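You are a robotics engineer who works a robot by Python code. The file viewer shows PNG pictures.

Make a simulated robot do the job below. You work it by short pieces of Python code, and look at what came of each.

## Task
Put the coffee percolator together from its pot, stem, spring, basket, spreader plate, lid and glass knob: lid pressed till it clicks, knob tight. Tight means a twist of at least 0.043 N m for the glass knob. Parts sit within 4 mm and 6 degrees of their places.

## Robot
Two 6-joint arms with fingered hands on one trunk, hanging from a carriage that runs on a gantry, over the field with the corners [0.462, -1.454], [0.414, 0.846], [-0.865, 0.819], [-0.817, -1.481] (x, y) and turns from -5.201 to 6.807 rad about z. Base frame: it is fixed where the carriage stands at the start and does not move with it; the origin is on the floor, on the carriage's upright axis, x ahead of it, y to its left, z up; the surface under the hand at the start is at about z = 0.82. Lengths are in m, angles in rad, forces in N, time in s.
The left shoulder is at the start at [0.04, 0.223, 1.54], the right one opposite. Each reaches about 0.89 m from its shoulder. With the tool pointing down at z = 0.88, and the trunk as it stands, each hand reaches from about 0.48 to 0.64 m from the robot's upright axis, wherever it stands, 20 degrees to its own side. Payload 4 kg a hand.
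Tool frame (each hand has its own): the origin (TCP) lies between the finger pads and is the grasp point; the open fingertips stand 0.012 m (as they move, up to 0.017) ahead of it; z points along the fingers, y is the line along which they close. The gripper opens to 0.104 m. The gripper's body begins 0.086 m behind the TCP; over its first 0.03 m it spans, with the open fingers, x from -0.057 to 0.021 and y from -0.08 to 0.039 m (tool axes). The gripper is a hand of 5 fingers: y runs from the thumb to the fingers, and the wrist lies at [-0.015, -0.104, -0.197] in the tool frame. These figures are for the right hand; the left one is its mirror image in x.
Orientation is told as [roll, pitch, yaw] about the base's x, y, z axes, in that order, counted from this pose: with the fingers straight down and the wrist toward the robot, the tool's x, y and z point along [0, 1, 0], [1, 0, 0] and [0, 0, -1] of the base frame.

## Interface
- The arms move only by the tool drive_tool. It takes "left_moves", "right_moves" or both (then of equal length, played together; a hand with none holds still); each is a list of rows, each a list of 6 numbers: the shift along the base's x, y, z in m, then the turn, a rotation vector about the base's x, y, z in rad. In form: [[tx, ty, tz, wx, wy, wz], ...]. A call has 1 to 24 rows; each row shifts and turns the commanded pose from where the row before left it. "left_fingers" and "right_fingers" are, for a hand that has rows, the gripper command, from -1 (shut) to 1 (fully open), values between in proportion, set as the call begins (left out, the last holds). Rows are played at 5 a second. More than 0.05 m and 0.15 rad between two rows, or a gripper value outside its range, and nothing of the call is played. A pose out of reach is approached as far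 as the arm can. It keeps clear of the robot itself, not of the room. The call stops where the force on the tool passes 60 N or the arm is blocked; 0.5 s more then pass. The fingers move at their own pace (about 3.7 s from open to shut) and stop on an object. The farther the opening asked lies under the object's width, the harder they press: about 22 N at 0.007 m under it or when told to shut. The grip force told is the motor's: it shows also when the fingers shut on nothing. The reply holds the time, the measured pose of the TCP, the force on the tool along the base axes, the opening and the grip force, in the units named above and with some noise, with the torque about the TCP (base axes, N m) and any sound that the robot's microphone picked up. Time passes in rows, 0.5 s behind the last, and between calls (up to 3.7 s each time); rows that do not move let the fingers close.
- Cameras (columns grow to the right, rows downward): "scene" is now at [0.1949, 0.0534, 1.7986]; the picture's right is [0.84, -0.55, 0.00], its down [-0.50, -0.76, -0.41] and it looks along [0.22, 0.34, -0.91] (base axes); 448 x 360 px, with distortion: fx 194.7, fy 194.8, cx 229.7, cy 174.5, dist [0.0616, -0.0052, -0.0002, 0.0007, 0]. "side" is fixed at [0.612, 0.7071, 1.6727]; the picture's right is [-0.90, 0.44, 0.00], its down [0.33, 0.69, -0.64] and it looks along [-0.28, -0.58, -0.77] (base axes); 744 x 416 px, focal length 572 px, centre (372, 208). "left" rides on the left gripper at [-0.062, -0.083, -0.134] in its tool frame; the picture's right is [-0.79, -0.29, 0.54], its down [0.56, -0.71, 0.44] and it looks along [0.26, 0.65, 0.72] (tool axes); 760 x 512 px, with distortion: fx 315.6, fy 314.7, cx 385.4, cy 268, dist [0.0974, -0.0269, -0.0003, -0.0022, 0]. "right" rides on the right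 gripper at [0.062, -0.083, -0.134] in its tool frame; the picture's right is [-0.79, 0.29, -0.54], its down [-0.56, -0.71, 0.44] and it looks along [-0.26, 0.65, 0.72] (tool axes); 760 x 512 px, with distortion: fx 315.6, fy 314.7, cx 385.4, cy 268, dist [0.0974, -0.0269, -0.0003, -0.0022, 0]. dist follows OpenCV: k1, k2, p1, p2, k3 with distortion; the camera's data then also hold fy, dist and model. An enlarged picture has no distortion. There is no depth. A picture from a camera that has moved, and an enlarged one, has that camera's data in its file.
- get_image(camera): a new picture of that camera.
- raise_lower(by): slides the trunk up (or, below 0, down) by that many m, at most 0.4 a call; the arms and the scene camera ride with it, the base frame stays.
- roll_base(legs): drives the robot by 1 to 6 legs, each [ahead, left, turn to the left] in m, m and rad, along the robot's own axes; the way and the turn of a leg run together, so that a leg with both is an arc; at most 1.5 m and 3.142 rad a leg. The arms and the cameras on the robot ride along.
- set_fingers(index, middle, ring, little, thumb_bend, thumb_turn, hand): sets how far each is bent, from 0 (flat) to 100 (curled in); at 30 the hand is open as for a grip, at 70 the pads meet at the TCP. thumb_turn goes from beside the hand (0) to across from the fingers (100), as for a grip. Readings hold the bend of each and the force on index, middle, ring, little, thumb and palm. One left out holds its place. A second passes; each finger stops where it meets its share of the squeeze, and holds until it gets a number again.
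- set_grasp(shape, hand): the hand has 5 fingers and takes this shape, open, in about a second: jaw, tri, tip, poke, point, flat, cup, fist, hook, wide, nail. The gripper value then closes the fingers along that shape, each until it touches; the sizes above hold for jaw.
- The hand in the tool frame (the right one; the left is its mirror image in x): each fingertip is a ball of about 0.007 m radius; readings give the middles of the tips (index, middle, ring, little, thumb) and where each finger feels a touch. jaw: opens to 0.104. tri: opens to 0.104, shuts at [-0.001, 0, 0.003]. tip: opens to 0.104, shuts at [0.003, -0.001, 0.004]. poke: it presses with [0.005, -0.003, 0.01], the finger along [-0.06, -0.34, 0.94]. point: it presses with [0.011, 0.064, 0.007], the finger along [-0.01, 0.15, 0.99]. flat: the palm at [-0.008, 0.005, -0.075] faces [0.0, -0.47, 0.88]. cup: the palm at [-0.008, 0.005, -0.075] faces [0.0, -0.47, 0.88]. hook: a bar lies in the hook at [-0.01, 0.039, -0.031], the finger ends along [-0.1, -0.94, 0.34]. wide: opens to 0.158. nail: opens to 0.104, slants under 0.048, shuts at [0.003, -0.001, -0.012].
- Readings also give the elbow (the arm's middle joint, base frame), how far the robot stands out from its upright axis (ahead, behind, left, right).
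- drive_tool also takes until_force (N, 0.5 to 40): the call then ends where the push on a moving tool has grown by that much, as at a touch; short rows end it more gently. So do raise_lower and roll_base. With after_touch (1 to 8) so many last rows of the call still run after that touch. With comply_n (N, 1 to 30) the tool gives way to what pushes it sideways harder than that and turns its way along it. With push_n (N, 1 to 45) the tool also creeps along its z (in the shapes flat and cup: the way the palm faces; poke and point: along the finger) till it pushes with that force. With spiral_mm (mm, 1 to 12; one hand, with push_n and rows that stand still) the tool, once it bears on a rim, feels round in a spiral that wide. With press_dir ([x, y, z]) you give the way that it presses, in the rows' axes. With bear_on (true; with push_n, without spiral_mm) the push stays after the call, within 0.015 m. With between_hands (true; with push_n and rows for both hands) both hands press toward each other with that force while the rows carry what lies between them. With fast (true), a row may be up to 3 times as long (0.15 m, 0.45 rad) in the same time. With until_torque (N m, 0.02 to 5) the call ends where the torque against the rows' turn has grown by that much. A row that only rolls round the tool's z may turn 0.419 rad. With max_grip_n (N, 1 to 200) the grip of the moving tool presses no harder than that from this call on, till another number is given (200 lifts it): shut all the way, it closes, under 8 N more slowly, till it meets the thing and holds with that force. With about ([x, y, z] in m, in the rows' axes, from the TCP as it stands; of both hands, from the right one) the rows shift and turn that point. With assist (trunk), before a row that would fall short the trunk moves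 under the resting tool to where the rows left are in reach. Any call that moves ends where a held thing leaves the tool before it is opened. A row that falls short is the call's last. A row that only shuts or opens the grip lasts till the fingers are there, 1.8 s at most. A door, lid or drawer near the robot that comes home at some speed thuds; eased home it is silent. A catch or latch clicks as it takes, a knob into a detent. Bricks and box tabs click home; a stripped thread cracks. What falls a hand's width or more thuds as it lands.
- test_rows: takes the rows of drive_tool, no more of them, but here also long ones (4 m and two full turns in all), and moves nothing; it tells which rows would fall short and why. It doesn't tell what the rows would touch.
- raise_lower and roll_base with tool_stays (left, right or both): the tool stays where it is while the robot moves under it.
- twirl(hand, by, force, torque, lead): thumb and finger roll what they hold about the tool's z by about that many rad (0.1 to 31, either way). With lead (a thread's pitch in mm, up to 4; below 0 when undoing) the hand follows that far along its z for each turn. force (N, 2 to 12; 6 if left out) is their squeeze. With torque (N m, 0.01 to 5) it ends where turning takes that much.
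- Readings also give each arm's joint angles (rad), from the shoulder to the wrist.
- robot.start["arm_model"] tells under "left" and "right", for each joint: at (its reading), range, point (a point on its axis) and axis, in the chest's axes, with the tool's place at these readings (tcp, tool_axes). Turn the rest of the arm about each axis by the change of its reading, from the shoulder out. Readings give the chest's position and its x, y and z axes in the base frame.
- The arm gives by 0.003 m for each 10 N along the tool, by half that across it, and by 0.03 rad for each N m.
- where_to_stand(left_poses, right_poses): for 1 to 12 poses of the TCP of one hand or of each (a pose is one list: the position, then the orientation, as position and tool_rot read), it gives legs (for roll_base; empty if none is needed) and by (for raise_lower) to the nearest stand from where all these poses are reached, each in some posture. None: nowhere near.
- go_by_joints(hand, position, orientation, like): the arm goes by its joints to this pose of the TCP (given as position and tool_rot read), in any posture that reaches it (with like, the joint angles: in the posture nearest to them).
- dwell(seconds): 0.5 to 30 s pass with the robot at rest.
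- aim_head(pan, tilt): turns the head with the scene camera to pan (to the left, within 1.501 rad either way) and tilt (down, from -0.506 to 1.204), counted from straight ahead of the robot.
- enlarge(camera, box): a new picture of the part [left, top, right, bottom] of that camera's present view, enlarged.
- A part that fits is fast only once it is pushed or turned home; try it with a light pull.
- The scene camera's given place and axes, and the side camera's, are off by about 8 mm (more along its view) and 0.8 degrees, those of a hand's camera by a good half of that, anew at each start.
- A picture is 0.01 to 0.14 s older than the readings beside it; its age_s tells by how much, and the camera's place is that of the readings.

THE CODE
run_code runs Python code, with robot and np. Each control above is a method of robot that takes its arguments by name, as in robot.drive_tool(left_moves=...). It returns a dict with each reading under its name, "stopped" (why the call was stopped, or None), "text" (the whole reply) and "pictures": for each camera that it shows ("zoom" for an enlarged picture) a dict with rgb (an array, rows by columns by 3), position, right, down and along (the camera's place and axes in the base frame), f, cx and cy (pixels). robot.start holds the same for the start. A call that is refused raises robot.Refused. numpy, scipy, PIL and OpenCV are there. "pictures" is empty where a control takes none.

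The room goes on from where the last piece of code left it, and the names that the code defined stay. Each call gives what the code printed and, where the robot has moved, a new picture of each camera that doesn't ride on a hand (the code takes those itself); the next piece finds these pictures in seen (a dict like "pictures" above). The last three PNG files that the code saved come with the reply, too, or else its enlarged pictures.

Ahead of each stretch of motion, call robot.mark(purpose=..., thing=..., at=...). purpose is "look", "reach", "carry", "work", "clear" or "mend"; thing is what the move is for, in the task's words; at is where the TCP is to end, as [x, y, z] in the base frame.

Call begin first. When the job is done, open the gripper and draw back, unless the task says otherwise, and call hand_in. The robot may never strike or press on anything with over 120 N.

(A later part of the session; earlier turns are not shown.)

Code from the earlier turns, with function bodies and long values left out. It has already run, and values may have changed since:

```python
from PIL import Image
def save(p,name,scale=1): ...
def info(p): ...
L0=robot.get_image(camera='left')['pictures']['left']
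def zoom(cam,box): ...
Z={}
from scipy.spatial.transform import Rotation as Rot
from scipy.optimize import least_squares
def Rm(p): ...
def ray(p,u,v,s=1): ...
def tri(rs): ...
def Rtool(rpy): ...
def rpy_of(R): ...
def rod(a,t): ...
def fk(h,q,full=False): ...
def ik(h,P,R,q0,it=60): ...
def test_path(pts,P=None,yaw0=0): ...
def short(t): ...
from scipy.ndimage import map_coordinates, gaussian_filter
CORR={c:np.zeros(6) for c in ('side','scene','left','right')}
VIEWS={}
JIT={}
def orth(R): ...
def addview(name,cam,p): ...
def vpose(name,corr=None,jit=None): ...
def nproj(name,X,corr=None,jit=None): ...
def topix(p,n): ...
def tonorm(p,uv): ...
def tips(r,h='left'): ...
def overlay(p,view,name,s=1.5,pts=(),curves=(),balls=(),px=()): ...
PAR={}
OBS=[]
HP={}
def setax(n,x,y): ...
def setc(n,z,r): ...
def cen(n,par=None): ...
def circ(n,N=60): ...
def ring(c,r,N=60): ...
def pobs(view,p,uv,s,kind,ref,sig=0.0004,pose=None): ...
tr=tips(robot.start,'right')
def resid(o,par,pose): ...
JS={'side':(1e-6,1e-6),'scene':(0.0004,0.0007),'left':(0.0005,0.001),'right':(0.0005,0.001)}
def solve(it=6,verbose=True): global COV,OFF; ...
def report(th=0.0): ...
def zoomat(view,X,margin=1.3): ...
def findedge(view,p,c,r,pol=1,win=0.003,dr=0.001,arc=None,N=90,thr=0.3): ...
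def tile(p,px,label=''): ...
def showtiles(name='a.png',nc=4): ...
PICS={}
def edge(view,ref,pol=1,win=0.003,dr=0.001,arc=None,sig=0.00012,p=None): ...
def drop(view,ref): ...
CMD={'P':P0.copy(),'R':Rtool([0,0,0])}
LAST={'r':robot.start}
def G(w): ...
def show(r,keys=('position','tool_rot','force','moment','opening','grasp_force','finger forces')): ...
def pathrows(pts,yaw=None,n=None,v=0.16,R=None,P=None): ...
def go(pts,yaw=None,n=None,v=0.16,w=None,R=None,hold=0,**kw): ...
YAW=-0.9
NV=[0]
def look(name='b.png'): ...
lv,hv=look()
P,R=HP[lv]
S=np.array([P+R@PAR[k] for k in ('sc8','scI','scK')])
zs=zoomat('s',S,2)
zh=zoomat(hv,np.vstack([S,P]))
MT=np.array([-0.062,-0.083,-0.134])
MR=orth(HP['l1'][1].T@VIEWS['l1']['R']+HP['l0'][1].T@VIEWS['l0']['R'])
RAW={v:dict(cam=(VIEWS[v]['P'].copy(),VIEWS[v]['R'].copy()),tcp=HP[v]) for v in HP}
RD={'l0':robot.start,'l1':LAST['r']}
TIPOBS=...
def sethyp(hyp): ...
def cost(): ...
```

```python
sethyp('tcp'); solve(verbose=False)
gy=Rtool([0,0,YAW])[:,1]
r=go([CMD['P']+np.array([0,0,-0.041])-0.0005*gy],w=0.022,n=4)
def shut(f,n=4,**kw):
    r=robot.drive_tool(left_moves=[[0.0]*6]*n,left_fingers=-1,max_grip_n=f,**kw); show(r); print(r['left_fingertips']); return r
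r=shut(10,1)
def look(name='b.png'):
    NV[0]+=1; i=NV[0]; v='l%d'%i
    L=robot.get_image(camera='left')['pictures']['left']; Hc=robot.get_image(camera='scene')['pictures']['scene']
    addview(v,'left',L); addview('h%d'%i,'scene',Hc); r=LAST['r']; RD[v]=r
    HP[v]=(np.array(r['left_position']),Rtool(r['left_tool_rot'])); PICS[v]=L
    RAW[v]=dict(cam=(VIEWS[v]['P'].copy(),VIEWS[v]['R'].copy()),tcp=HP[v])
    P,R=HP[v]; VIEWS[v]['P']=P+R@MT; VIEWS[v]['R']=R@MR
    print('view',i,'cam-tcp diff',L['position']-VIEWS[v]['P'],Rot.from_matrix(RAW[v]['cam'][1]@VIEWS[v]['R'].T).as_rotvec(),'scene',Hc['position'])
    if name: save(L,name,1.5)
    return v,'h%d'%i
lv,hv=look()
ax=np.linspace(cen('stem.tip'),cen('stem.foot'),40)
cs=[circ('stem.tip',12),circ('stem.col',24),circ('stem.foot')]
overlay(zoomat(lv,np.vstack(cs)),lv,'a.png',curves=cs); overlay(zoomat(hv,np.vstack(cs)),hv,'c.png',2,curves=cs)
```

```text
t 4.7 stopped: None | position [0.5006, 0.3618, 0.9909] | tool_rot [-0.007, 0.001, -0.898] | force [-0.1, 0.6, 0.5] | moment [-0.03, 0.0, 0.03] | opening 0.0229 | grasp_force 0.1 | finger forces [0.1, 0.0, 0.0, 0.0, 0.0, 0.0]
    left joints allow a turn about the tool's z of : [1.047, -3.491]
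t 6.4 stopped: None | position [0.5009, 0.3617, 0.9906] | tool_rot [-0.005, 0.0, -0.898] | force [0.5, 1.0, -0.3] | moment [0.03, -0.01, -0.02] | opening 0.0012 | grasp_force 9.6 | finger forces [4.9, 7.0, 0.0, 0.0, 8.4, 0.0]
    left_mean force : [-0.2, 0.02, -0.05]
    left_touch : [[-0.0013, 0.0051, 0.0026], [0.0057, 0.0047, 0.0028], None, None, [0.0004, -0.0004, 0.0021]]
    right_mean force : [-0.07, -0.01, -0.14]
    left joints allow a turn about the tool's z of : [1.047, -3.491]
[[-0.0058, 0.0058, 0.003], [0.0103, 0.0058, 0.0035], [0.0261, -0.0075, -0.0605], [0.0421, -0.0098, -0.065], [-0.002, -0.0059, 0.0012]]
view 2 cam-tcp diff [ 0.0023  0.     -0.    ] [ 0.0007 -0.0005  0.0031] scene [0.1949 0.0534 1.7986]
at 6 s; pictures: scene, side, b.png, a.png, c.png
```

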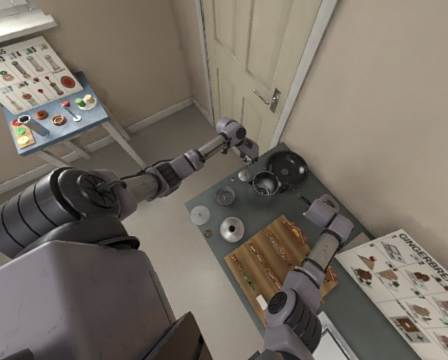

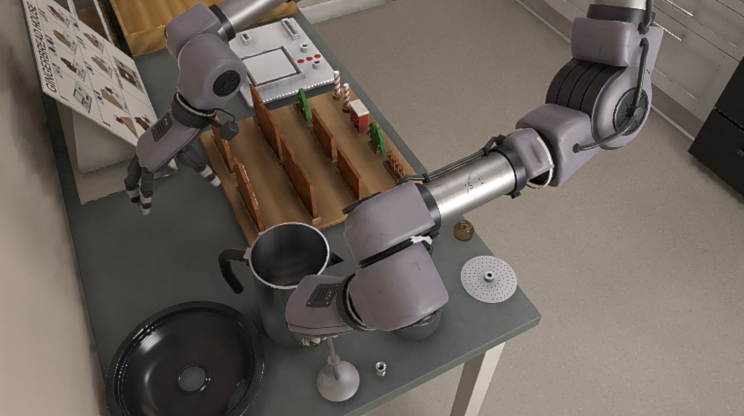

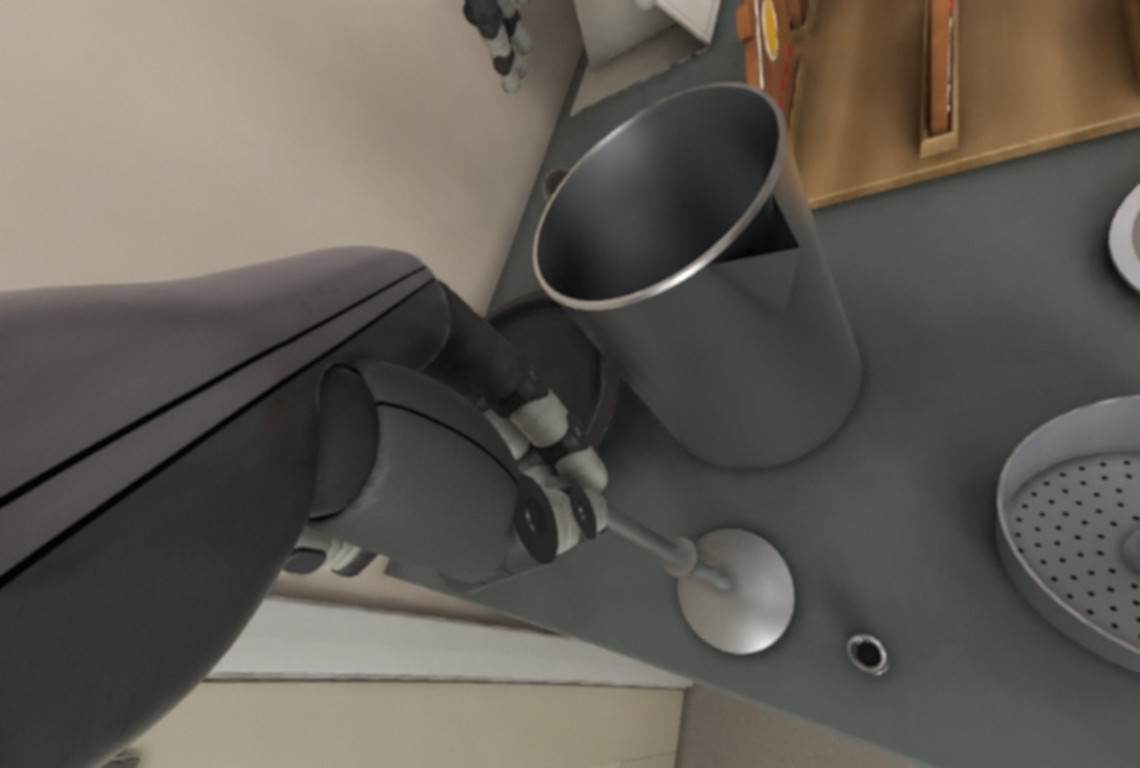

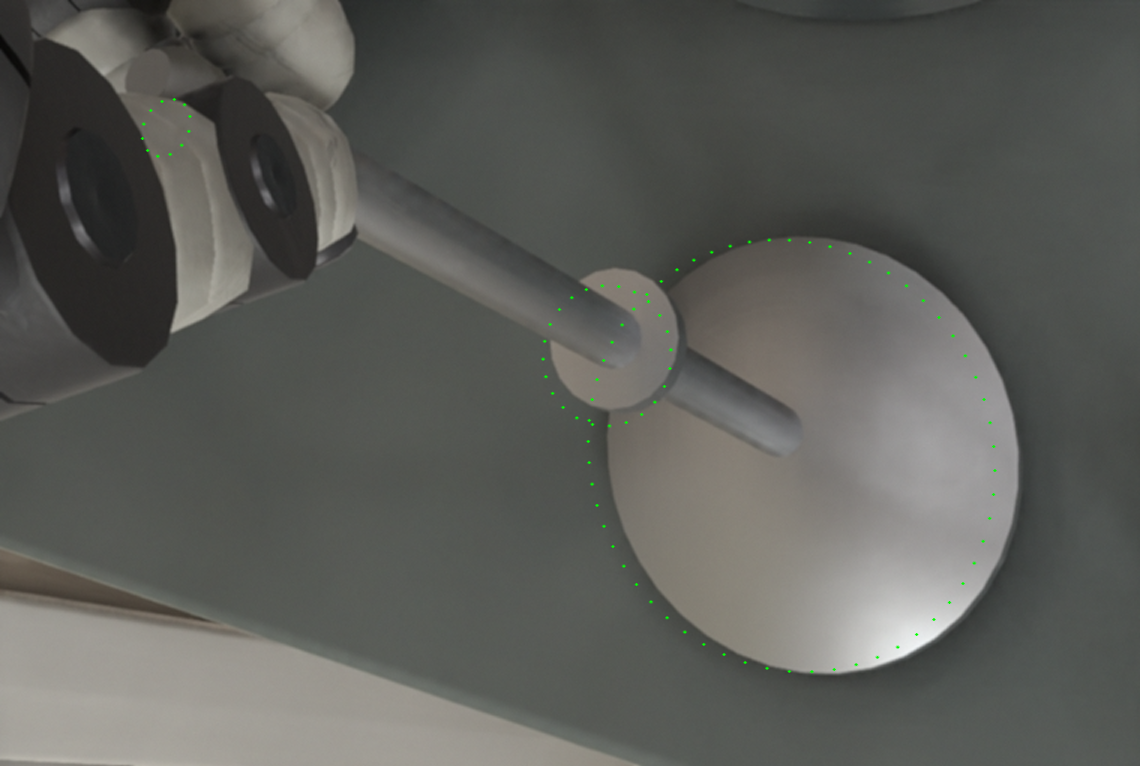

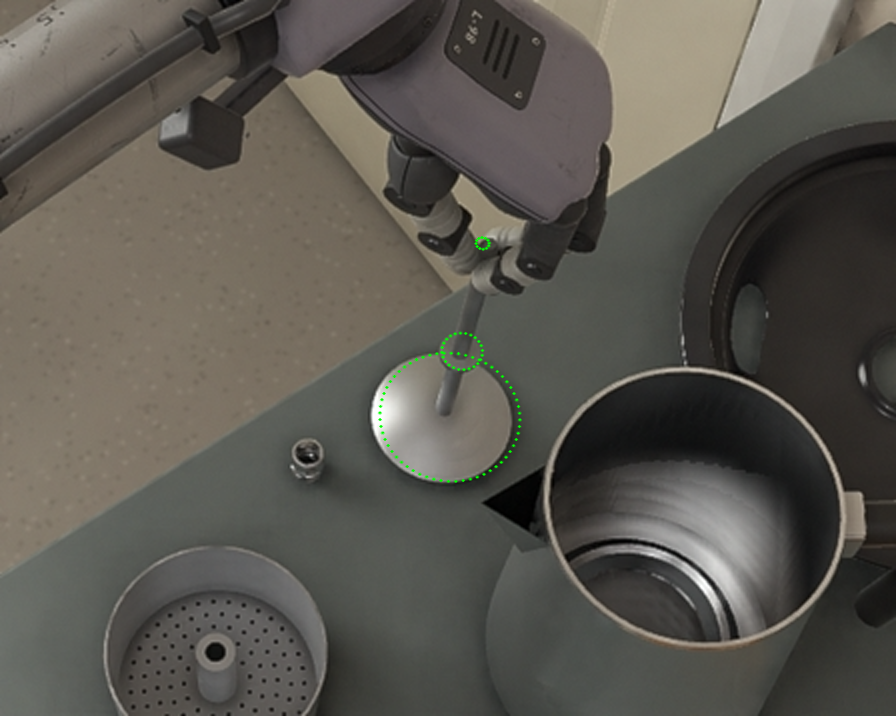

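```python
def Rt(t): return Rot.from_rotvec([t[0],t[1],0]).as_matrix()
def findedge(view,p,c,r,pol=1,win=0.003,dr=0.001,arc=None,N=90,thr=0.3,RR=np.eye(3)):
    g=gaussian_filter(np.sqrt(p['rgb'].astype(float).mean(2)),1.0); Hh,W=g.shape
    P,_=vpose(view); t=np.linspace(-np.pi,np.pi,N,endpoint=False) if arc is None else np.radians(np.linspace(arc[0],arc[1],N))
    t=t+np.arctan2(P[1]-c[1],P[0]-c[0]); E=np.c_[np.cos(t),np.sin(t),0*t]@RR.T; T=np.c_[-np.sin(t),np.cos(t),0*t]@RR.T
    sc=p['f']/np.linalg.norm(P-c); gy,gx=np.gradient(g); best=(-1e9,)
    w=int(np.ceil(win*sc)); stp=max(1,w//30); sh=np.array([(a,b) for a in range(-w,w+1,stp) for b in range(-w,w+1,stp)])
    for rr in r+np.arange(-dr,dr+1e-9,max(1/sc,dr/12)) if dr>0 else [r]:
        if rr<=0: continue
        u=topix(p,nproj(view,c+rr*E)); tt=topix(p,nproj(view,c+rr*E+1e-5*T))-u; n=np.c_[tt[:,1],-tt[:,0]]; n/=np.linalg.norm(n,axis=1)[:,None]
        n*=np.sign(((topix(p,nproj(view,c+(rr+1e-5)*E))-u)*n).sum(1))[:,None]
        q=np.floor(u[None]+sh[:,None]).astype(int); ok=(q[...,0]>=0)&(q[...,0]<W)&(q[...,1]>=0)&(q[...,1]<Hh)
        qx=np.clip(q[...,0],0,W-1); qy=np.clip(q[...,1],0,Hh-1)
        s=gx[qy,qx]*n[:,0]+gy[qy,qx]*n[:,1]; s=np.abs(s) if pol==0 else -pol*s
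        s=(np.tanh(s/0.8)*ok).sum(1); i=s.argmax()
        if s[i]>best[0]: best=(s[i],u+sh[i],n,rr)
    _,u,n,rr=best; d=np.arange(-3,3.01,0.1); Q=u[:,None]+d[None,:,None]*n[:,None]-0.5
    s=map_coordinates(gx,[Q[...,1],Q[...,0]],order=3)*n[:,:1]+map_coordinates(gy,[Q[...,1],Q[...,0]],order=3)*n[:,1:]; s=np.abs(s) if pol==0 else -pol*s
    i=s.argmax(1); m=s.max(1); ok=(i>0)&(i<len(d)-1)&(m>thr*np.percentile(m,85))&(m>0.05)&(u[:,0]>3)&(u[:,0]<W-3)&(u[:,1]>3)&(u[:,1]<Hh-3); off=d[i]
    A=np.c_[np.ones(N),np.cos(t),np.sin(t),np.cos(2*t),np.sin(2*t)]; k=ok.copy()
    for th in (2,1.3,1.0):
        co=np.linalg.solve(A[k].T@A[k]+np.diag([1e-3,1e-3,1e-3,1,1]),A[k].T@off[k]); k=ok&(np.abs(A@co-off)<th)
    return (u+off[:,None]*n)[k],rr
def eres(view,n,c,r,RR):
    P,R=vpose(view); P=(P-c)@RR; d=np.c_[n,np.ones(len(n))]@R.T@RR; d/=np.linalg.norm(d,axis=1)[:,None]
    e=P+d*(-P[2]/d[:,2])[:,None]; rr=np.linalg.norm(e,axis=1); e/=rr[:,None]
    t=np.c_[-e[:,1],e[:,0],0*rr]; m=np.cross(d,t); m/=np.linalg.norm(m,axis=1)[:,None]
    return (rr-r)*np.abs((m*e).sum(1))
def fitpart(x0,specs,extra=None,prior=(0.01,0.01,0.01,0.1,0.1)):
    # x0: ref point (3) + tilt (2); specs: (view,dz,r,pol,win,arc)
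    x0=np.array(x0,float); x=x0.copy(); ps=[zoomat(s[0],ring(x[:3]+Rt(x[3:])[:,2]*s[1],s[2]+s[4]),1.15) for s in specs]
    for itn in range(2):
        E=[]
        for s,p in zip(specs,ps):
            v,dz,r,pol,win,arc=s; RR=Rt(x[3:])
            px,rr=findedge(v,p,x[:3]+RR[:,2]*dz,r,pol,win if itn==0 else min(win,0.0015),r*0.02 if itn==0 else r*0.006,arc,RR=RR)
            if itn: tile(p,px,'%s dz%.0f n%d r%.1f'%(v,dz*1000,len(px),rr*1000))
            if len(px)>10: E.append((v,dz,r,tonorm(p,px)))
        def f(x,parts=False):
            RR=Rt(x[3:]); o=[eres(v,n,x[:3]+RR[:,2]*dz,r,RR)/0.0008 for v,dz,r,n in E]
            if parts: return [round(float(np.sqrt((a**2).mean())*0.8),2) for a in o]
            return np.concatenate(o+[(x-x0)/prior]+([extra(x)] if extra else []))
        s_=least_squares(f,x,x_scale=[1e-3]*3+[1e-2]*2); x=s_.x
    print('fit',x,'+-',np.round(1000*np.sqrt(np.diag(np.linalg.inv(s_.jac.T@s_.jac))),1),'rms',f(x,True)); return x
edge(lv,'pot.in',-1,0.003,0.001); edge(lv,'bask.rim',1,0.003,0.001); edge(lv,'spring.top',1,0.002,0.0005); edge(hv,'pot.in',-1,0.002,0.001)
solve(verbose=False); print(JIT[lv],cost())
x=fitpart(np.r_[cen('stem.foot'),0,0],[(v,0,0.033,1,0.006,None) for v in (lv,hv,'s')]+[(v,0.072,0.009,1,0.004,None) for v in (lv,'s')])
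showtiles(); P,R=HP[lv]; print('foot in tool',(x[:3]-P)@R,'grip pt',(x[:3]+Rt(x[3:])[:,2]*0.164-P)@R)
```

```text
[-0.      0.0011  0.0005 -0.0008  0.      0.0005] (np.float64(92.28160757077026), np.float64(12.398266684950643))
fit [0.4985 0.3647 0.8265 0.019  0.0342] +- [0.1 0.1 0.2 1.7 1.7] rms [0.36, 0.2, 0.22, 0.16, 0.18]
foot in tool [ 0.0008 -0.0038  0.1641] grip pt [0.0024 0.0021 0.0002]
at 6 s; pictures: a.png
```

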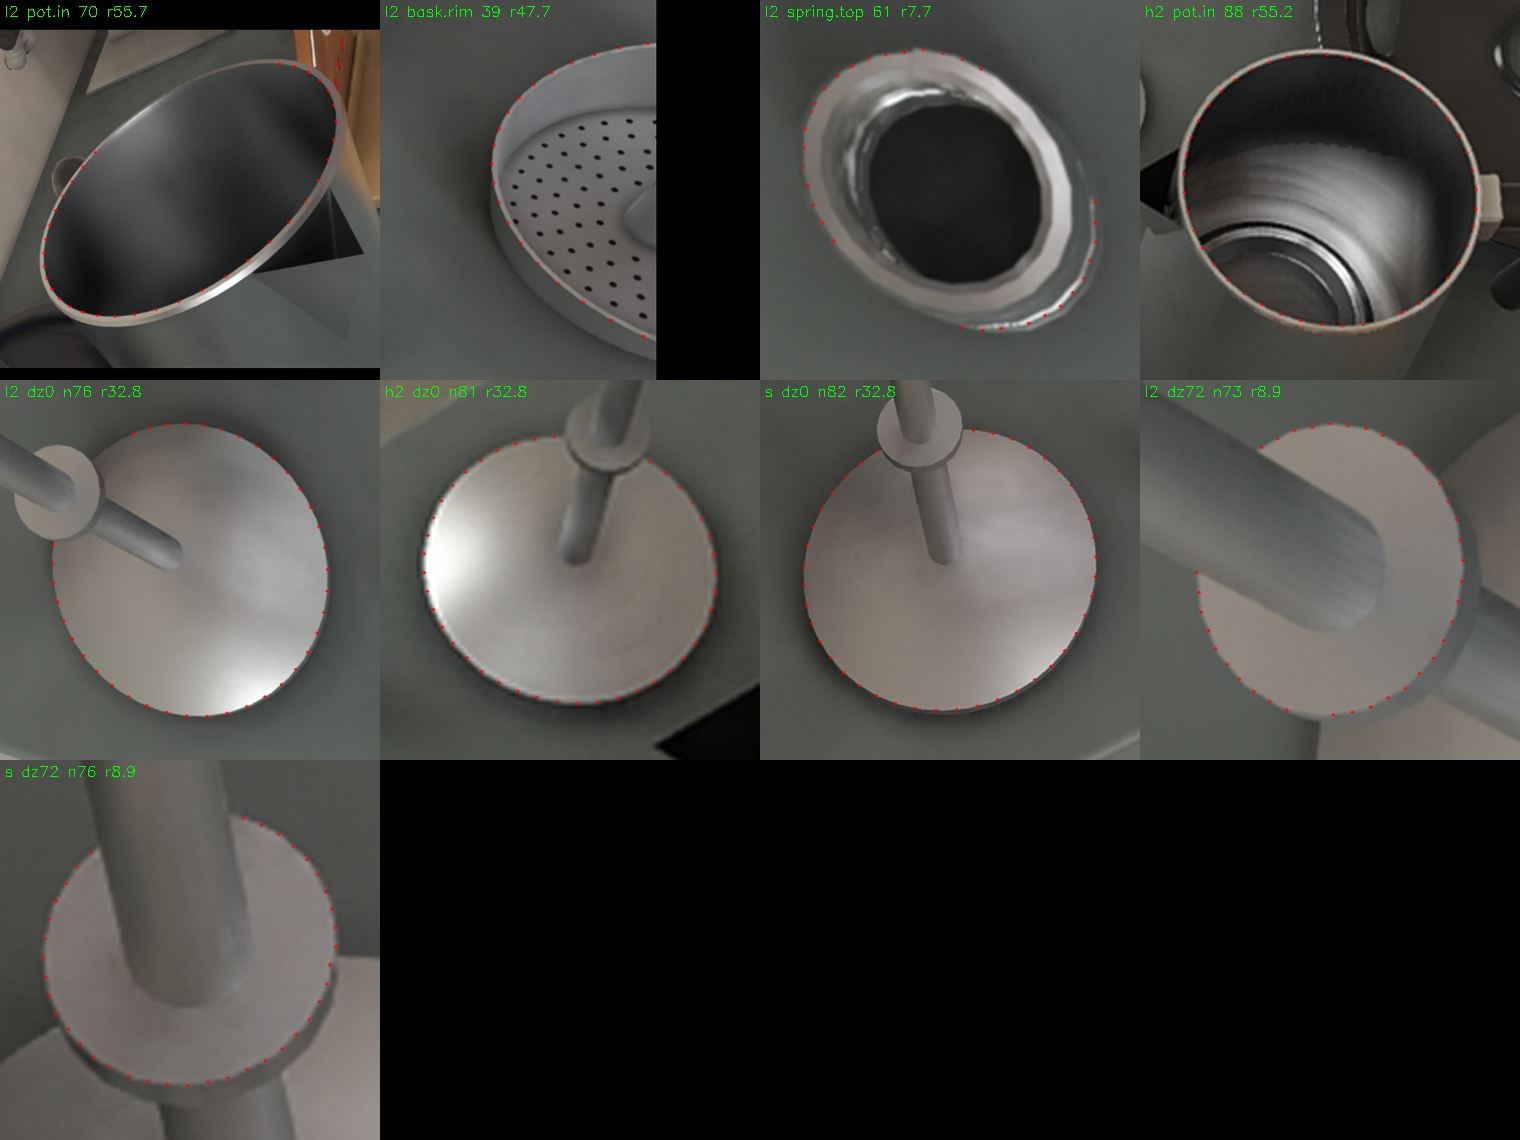

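```python
drop(lv,'spring.top'); solve(verbose=False); print(JIT[lv],cost())
px_,py_=PAR['pot']; c=CMD['P'].copy()
e=np.array([px_+0.003,py_-0.003,1.165])
rows,Q,_=pathrows([(c[0],c[1],1.2),(e[0],e[1],1.21),e],v=0.2); print(Q)
robot.mark(purpose='carry',thing='stem',at=[float(px_),float(py_),0.992])
r=go([(c[0],c[1],1.2),(e[0],e[1],1.21),e],v=0.2)
lv,hv=look(); P,R=HP[lv]
edge(lv,'pot.in',-1,0.003,0.001); edge(lv,'bask.rim',1,0.003,0.001); edge(lv,'lid.rim',1,0.003,0.001); edge(hv,'pot.in',-1,0.002,0.001); edge(hv,'lid.rim',1,0.002,0.001)
showtiles()
```

```text
[-0.      0.0011  0.0004 -0.0012  0.0001  0.0001] (np.float64(80.2911512970227), np.float64(12.398486000930475))
[[0.5016 0.3621 0.989 ]
 [0.5016 0.3621 1.0011]
 [0.5017 0.3615 1.0284]
 [0.5018 0.3595 1.0647]
 [0.502  0.3555 1.1008]
 [0.5025 0.3485 1.1365]
 [0.5032 0.3363 1.1706]
 [0.5045 0.3136 1.1984]
 [0.5066 0.2786 1.2055]
 [0.5087 0.2435 1.1979]
 [0.5096 0.2272 1.177 ]
 [0.5097 0.2258 1.165 ]]
t 9.1 stopped: None | position [0.5091, 0.2257, 1.1668] | tool_rot [-0.007, 0.001, -0.898] | force [0.5, 0.5, 0.1] | moment [0.03, 0.01, -0.01] | opening 0.001 | grasp_force 9.6 | finger forces [4.7, 7.1, 0.1, 0.0, 8.3, 0.0]
    left_touch : [[-0.0011, 0.0036, 0.0034], [0.0062, 0.0052, 0.0035], None, None, [0.0012, -0.0013, 0.0028]]
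    left joints allow a turn about the tool's z of : [0.524, -0.873]
view 3 cam-tcp diff [ 0.0013 -0.0001 -0.0004] [ 0.0024 -0.0013  0.0019] scene [0.1949 0.0534 1.7986]
l3 bask.rim out of view
at 9 s; pictures: scene, side, b.png, a.png
```

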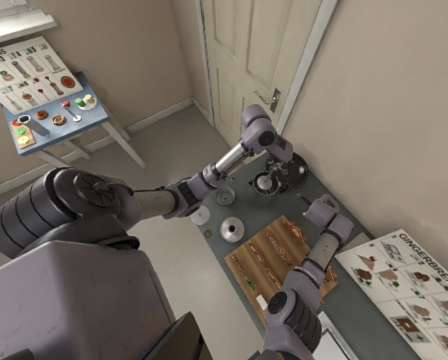

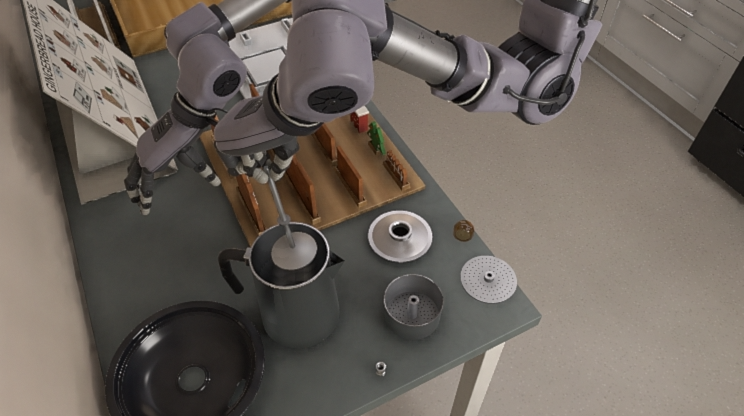

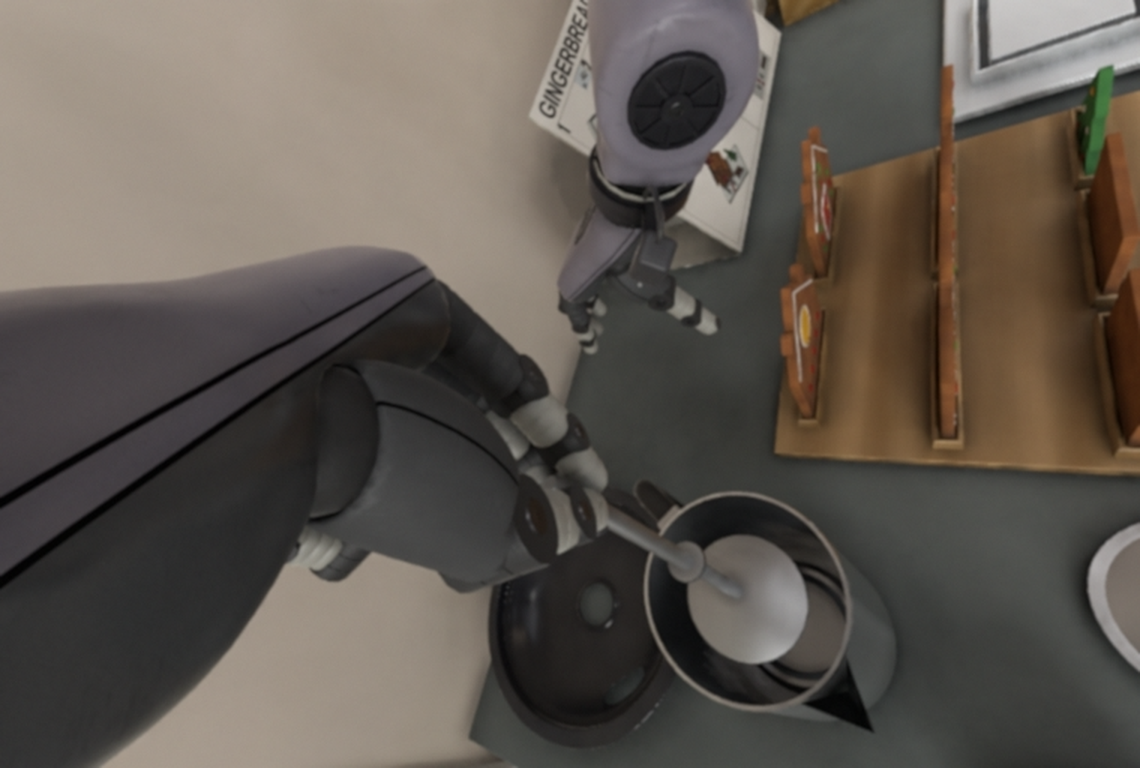

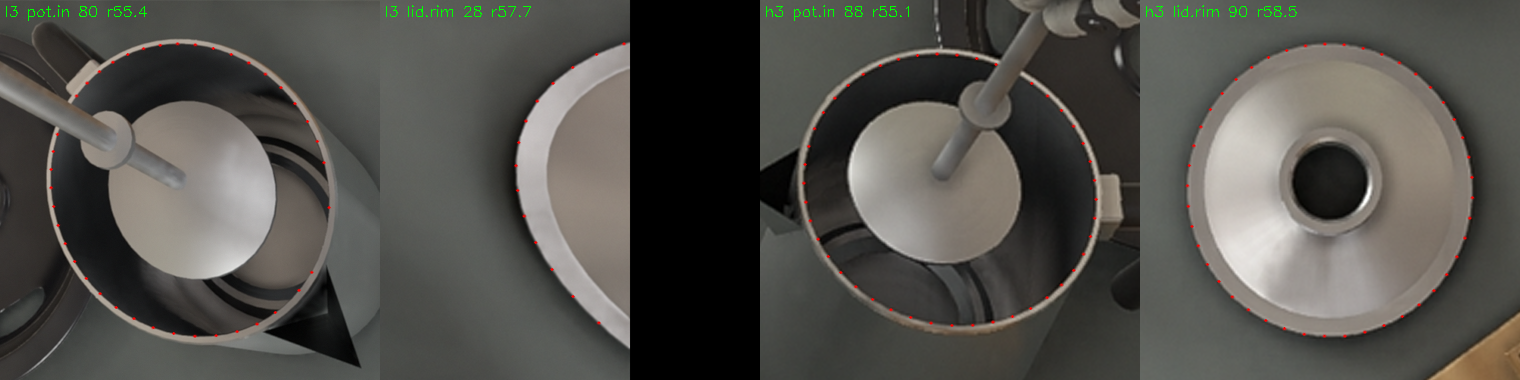

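```python
for hyp in ('cam','tcp'):
    sethyp(hyp); solve(verbose=False); print(hyp,cost(),CORR['left'],PAR['pot'],PAR['pot.in'],PAR['spread.rim']); print(np.array([JIT[v] for v in RAW])*1000)
P,R=HP[lv]
x=fitpart(np.r_[P+R@[0,-0.008,0.164],0.02,0.05],[(v,0,0.033,1,0.008,None) for v in (lv,hv,'s')]+[(v,0.072,0.009,1,0.005,None) for v in (lv,hv,'s')])
showtiles(); print('foot in tool',(x[:3]-P)@R,'grip pt',(x[:3]+Rt(x[3:])[:,2]*0.164-P)@R)
cs=[ring([*PAR['pot'],0.825],0.033),ring([*PAR['pot'],0.825],0.045)]
zz=zoomat(lv,np.vstack(cs)); zz['rgb']=np.clip(zz['rgb']*1.8,0,255).astype(np.uint8); overlay(zz,lv,'b.png',curves=cs)
overlay(PICS[('h0','pot.in')],'h0','c.png',2.5,curves=cs)
```

```text
cam (np.float64(90.52868614828083), np.float64(13.490458421166297)) [0.0009 0.0029 0.0036 0.005  0.0041 0.004 ] [0.5074 0.2288] [0.9957 0.0556] [0.8243 0.0489]
[[-0.0219 -0.1945  0.7649  0.3733 -1.0606  0.098 ]
 [-0.445  -0.562   0.0419  0.4461 -0.2963 -0.2306]
 [ 0.4564  0.8042 -0.5566 -0.5446  0.7181  0.6907]
 [ 0.0279  0.0116 -0.1776 -0.1358  0.7524 -0.4457]]
tcp (np.float64(83.33269896881421), np.float64(17.503008749742058)) [0.0013 0.0029 0.0051 0.0037 0.0007 0.0001] [0.5071 0.2282] [0.9944 0.0555] [0.8231 0.0488]
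[[-0.1375 -0.6011 -0.1709  0.9093 -0.9128  0.3047]
 [ 0.0743 -0.9375 -0.347   0.9473  0.8655 -0.6283]
 [ 0.033   0.8426  0.3497 -0.9515  0.1299  0.0727]
 [ 0.056   0.755   0.2719 -0.8027 -0.0637  0.253 ]]
fit [0.5003 0.2311 1.0021 0.034  0.0764] +- [0.1 0.1 0.1 1.5 1.6] rms [0.2, 0.33, 0.19, 0.19, 0.25, 0.18]
foot in tool [-0.0024 -0.0095  0.1648] grip pt [0.0028 0.0025 0.0013]
at 9 s; pictures: a.png, b.png, c.png
```

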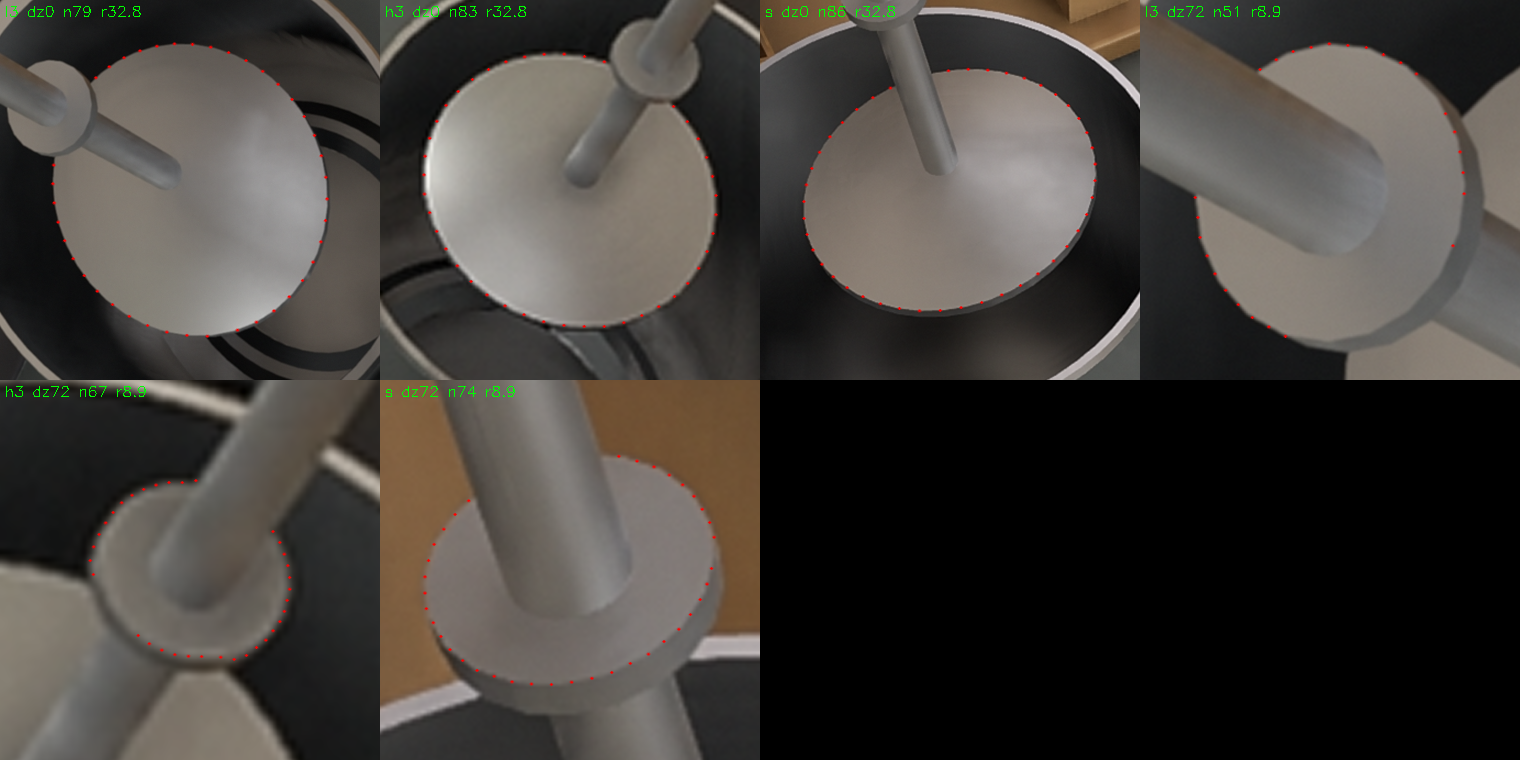

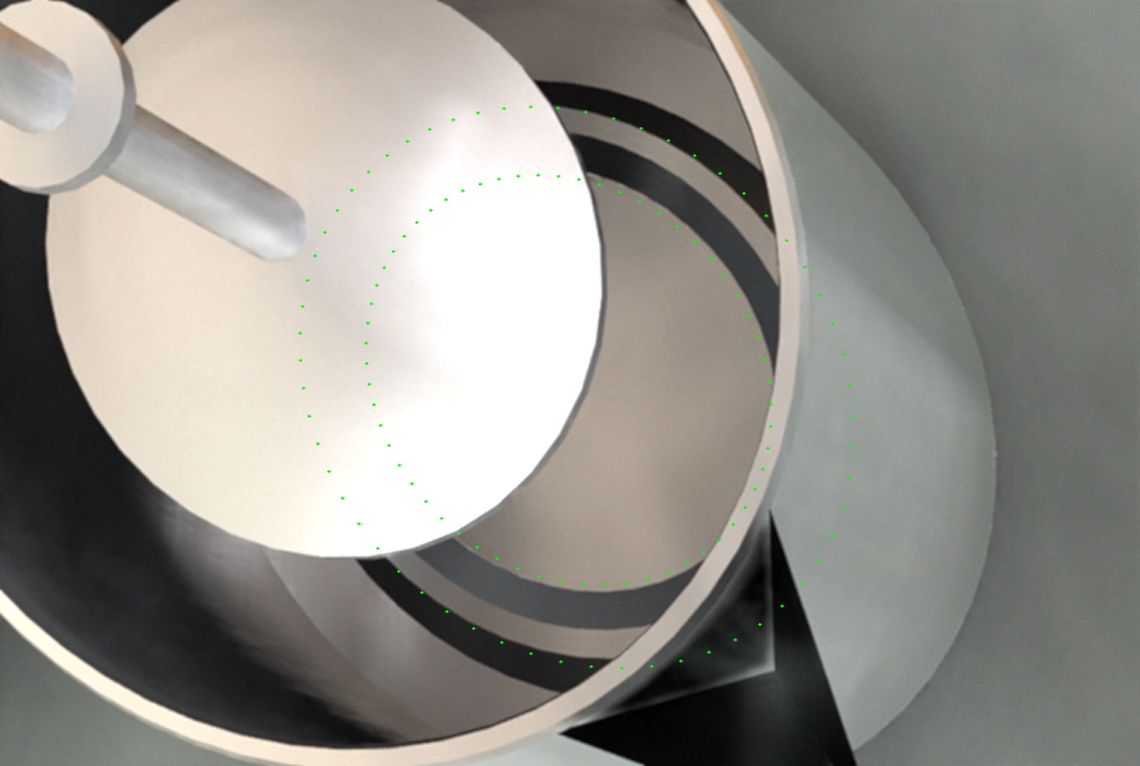

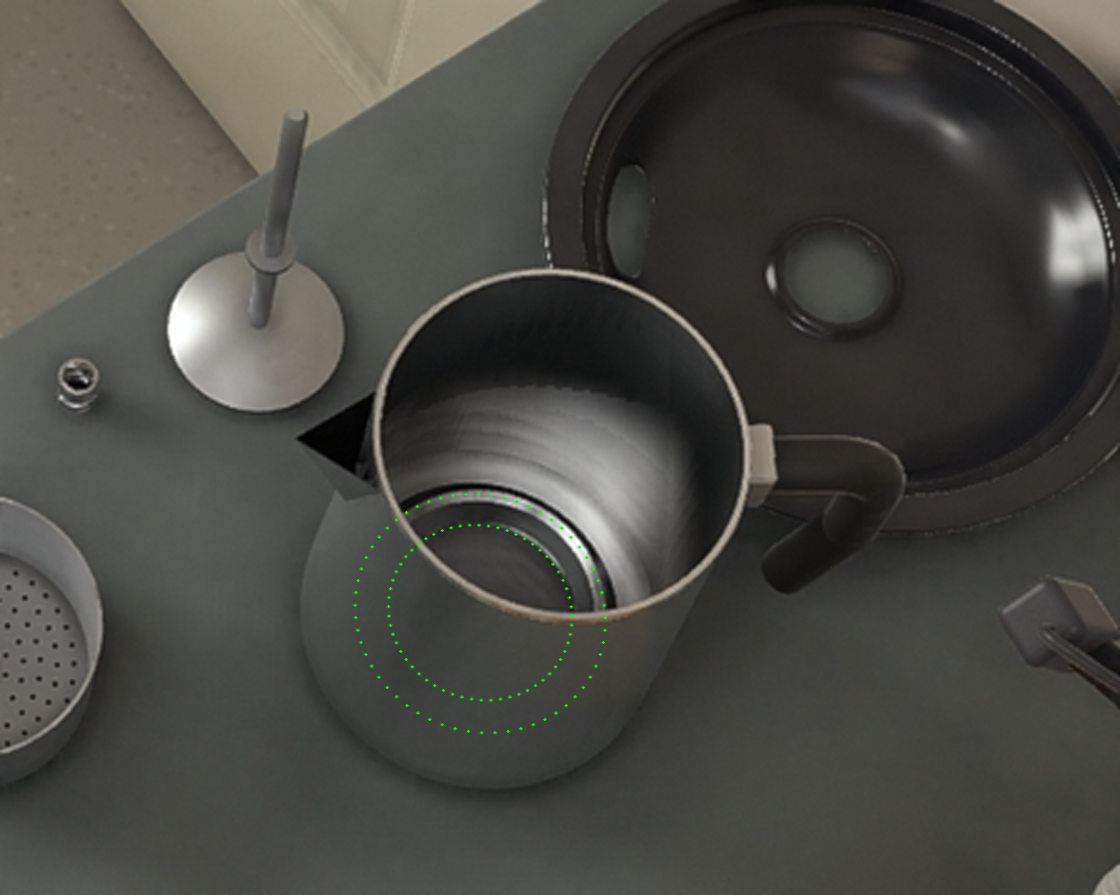

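```python
def place_target(x,goal,lv,k=1.0):
    # commanded pose that puts the held part's ref point at goal, upright
    P,R=HP[lv]; dR=Rt(-k*np.array(x[3:])); Pn=np.array(goal)+dR@(P-x[:3])
    return Pn,dR@CMD['R']
Pn,Rn=place_target(x,[*PAR['pot'],0.834],lv); print(Pn,rpy_of(Rn))
r=go([Pn],R=Rn,v=0.15)
lv,hv=look(); P,R=HP[lv]
edge(lv,'pot.in',-1,0.003,0.001); edge(hv,'pot.in',-1,0.002,0.001); solve(verbose=False); print(JIT[lv])
def grip_prior(gp,dz,sig=0.001):
    P,R=HP[lv]; return lambda x:(x[:3]+Rt(x[3:])[:,2]*dz-(P+R@np.array(gp)))/sig
x=fitpart(np.r_[P+R@[-0.0024,-0.0095,0.1648],0,0],[(v,0,0.033,1,0.008,(100,260)) for v in (lv,hv)]+[(v,0.072,0.009,1,0.005,None) for v in (lv,hv)],grip_prior([0.0028,0.0025,0.0013],0.164))
showtiles(); print('foot in tool',(x[:3]-P)@R,'grip pt',(x[:3]+Rt(x[3:])[:,2]*0.164-P)@R,PAR['pot'])
```

```text
[0.5033 0.2285 0.999 ] [ 0.0388 -0.0741 -0.9014]
t 11.2 stopped: None | position [0.5037, 0.2291, 0.9985] | tool_rot [0.035, -0.074, -0.903] | force [0.4, 0.7, 0.7] | moment [-0.02, 0.01, 0.0] | opening 0.0009 | grasp_force 9.8 | finger forces [4.6, 7.1, 0.1, 0.0, 8.3, 0.1]
    left_touch : [[-0.0009, 0.0041, 0.0033], [0.006, 0.005, 0.0026], None, None, [0.0005, -0.0006, 0.0034]]
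    left joints allow a turn about the tool's z of : [2.094, -1.222]
view 4 cam-tcp diff [0.0025 0.     0.0006] [-0.0001  0.0008  0.0018] scene [0.1949 0.0534 1.7986]
[-0.0005  0.     -0.0003 -0.     -0.0003  0.0001]
fit [ 0.5065  0.2269  0.8346 -0.0084  0.0073] +- [0.2 0.1 0.4 2.2 2.1] rms [1.22, 0.28, 0.07, 0.19]
foot in tool [-0.0049 -0.0087  0.1637] grip pt [0.0026 0.0031 0.0003] [0.5073 0.228 ]
at 11 s; pictures: scene, side, b.png, a.png
```

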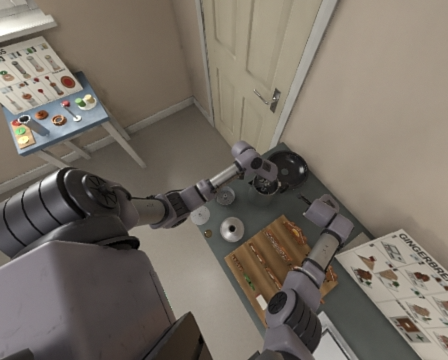

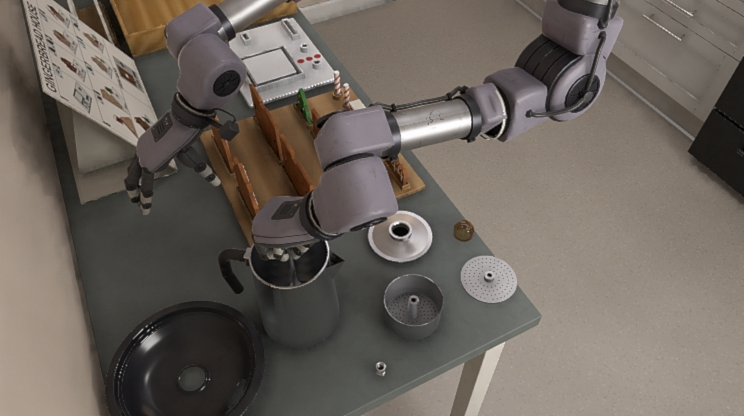

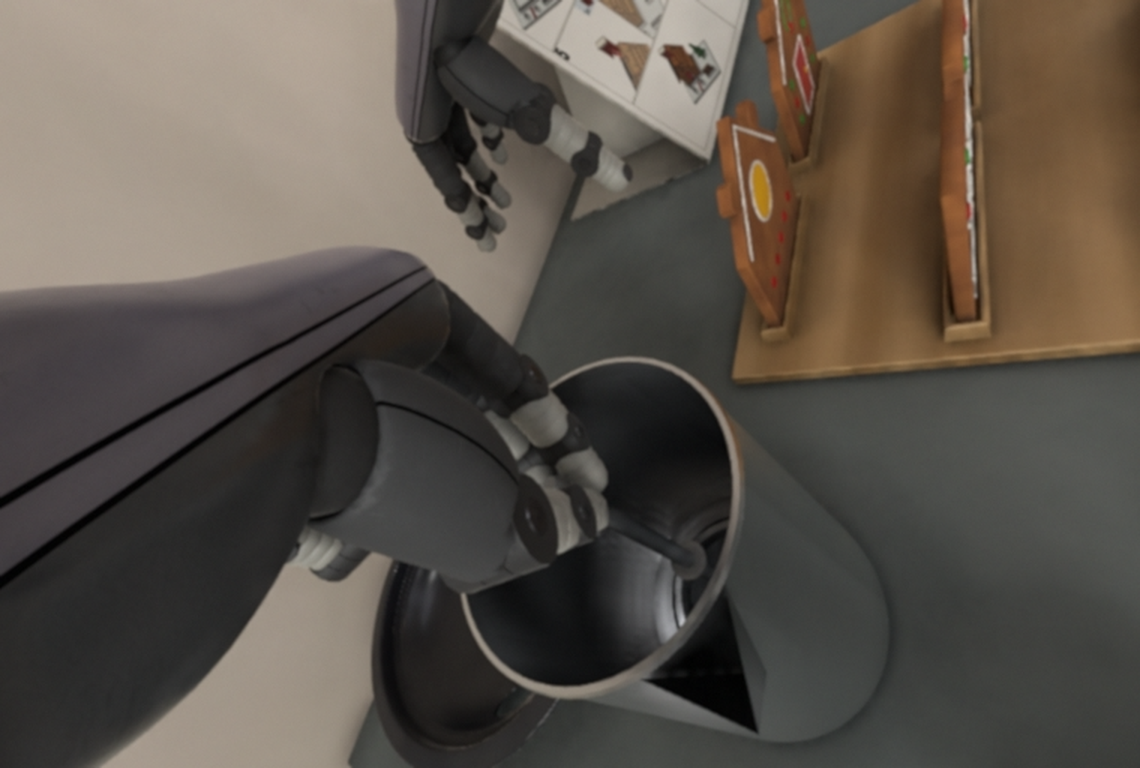

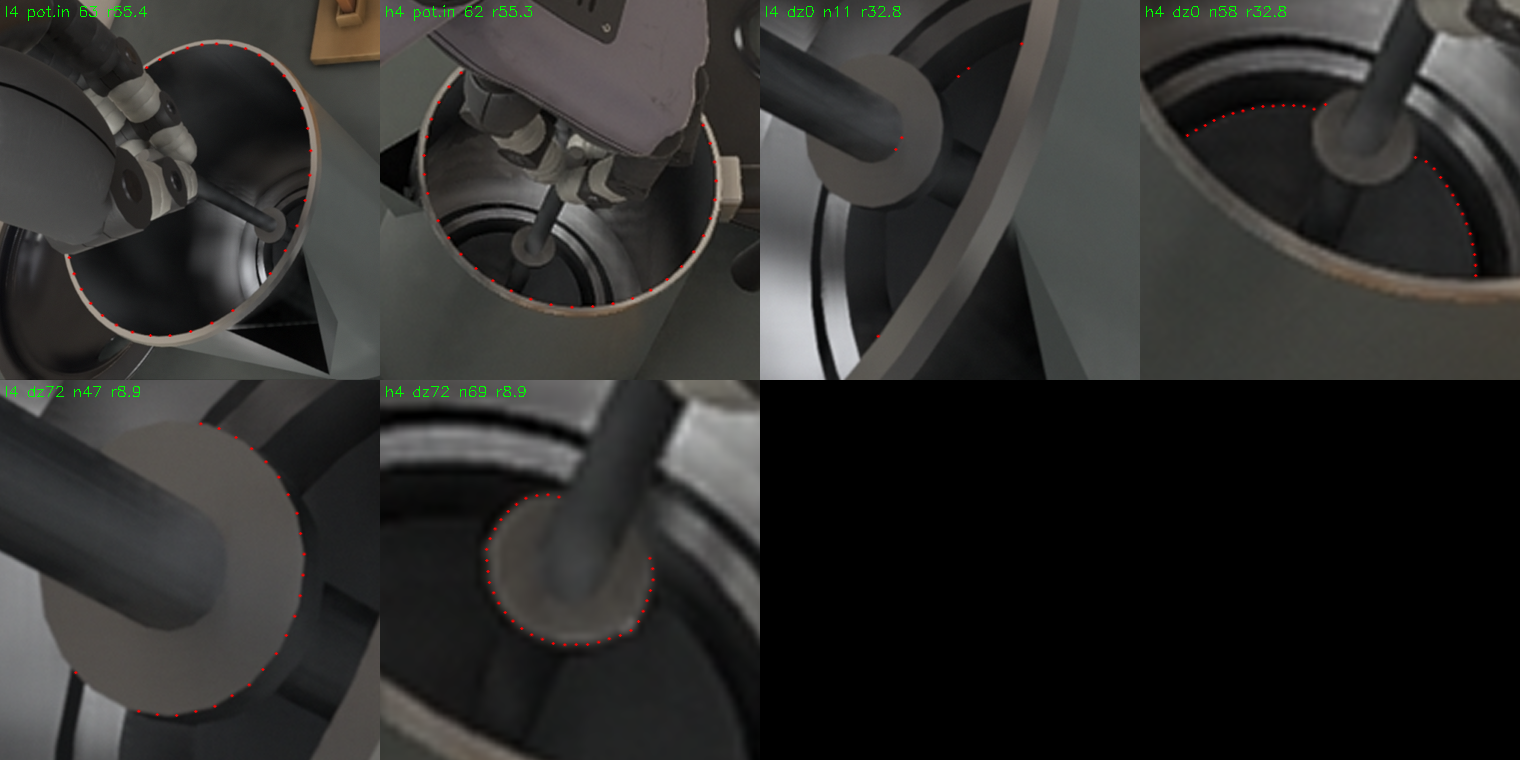

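```python
def drive(rows,**kw):
    rows=np.array(rows,float)
    if rows.shape[1]==3: rows=np.c_[rows,np.zeros((len(rows),3))]
    r=robot.drive_tool(left_moves=rows.tolist(),**kw)
    if r['stopped'] or 'push_n' in kw or 'about' in kw:
        CMD['P']=np.array(r['left_position'])
        if np.abs(rows[:,3:]).max()>0: CMD['R']=Rtool(r['left_tool_rot'])
    else:
        CMD['P']=CMD['P']+rows[:,:3].sum(0)
        for w in rows[:,3:]: CMD['R']=Rot.from_rotvec(w).as_matrix()@CMD['R']
    show(r); return r
r=drive([[0.0003,0.0005,-0.003],[0,0,-0.003]]+[[0,0,-0.001]]*7,until_force=2.5)
```

```text
t 12.9 stopped: stopped in row 6 (left hand): the force on the tool changed by as much as was asked; the commanded pose now lies on the row's line, as far along as the tool got | position [0.5043, 0.2283, 0.9924] | tool_rot [0.036, -0.075, -0.903] | force [-0.6, 0.0, 1.1] | moment [-0.03, -0.01, 0.02] | opening 0.001 | grasp_force 10.1 | finger forces [5.0, 7.1, 0.0, 0.1, 8.6, 0.0]
    left_touch : [[-0.0011, 0.0044, 0.0024], [0.0062, 0.0043, 0.0031], None, None, [0.0004, -0.0006, 0.0028]]
    left joints allow a turn about the tool's z of : [2.094, -1.222]
    stopped in row 6 (left hand) : the force on the tool changed by as much as was asked; the commanded pose now lies on the row's line, as far along as the tool got
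at 13 s; pictures: scene, side
```

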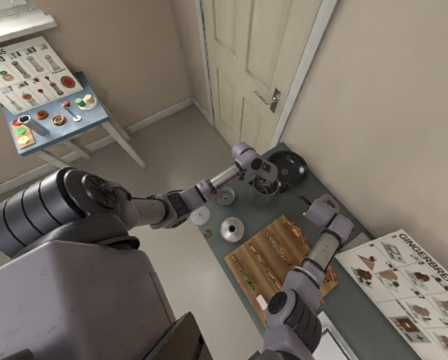

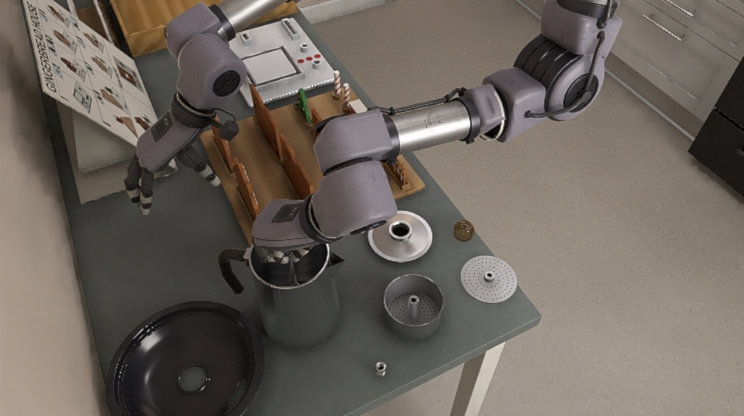

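```python
lv,hv=look(None); P,R=HP[lv]
edge(lv,'pot.in',-1,0.003,0.001); edge(hv,'pot.in',-1,0.002,0.001); solve(verbose=False); print(JIT[lv])
x=fitpart(np.r_[P+R@[-0.0049,-0.0087,0.1637],0,0],[(hv,0,0.033,1,0.003,(100,260))]+[(v,0.072,0.009,1,0.003,None) for v in (lv,hv)],grip_prior([0.0026,0.003,0.0005],0.164))
showtiles(); print('top',x[:3]+Rt(x[3:])[:,2]*0.174,PAR['pot'])
save(zoomat('s',ring(P,0.06)),'b.png',1.5)
```

```text
view 5 cam-tcp diff [0.0014 0.     0.0008] [0.     0.002  0.0021] scene [0.1949 0.0534 1.7986]
[-0.0002  0.0003 -0.0001 -0.0002 -0.0001  0.    ]
fit [ 0.5061  0.2266  0.8282 -0.0092  0.0143] +- [0.3 0.2 0.5 2.7 3. ] rms [0.53, 0.13, 0.26]
top [0.5086 0.2282 1.0022] [0.5073 0.2279]
at 13 s; pictures: a.png, b.png
```

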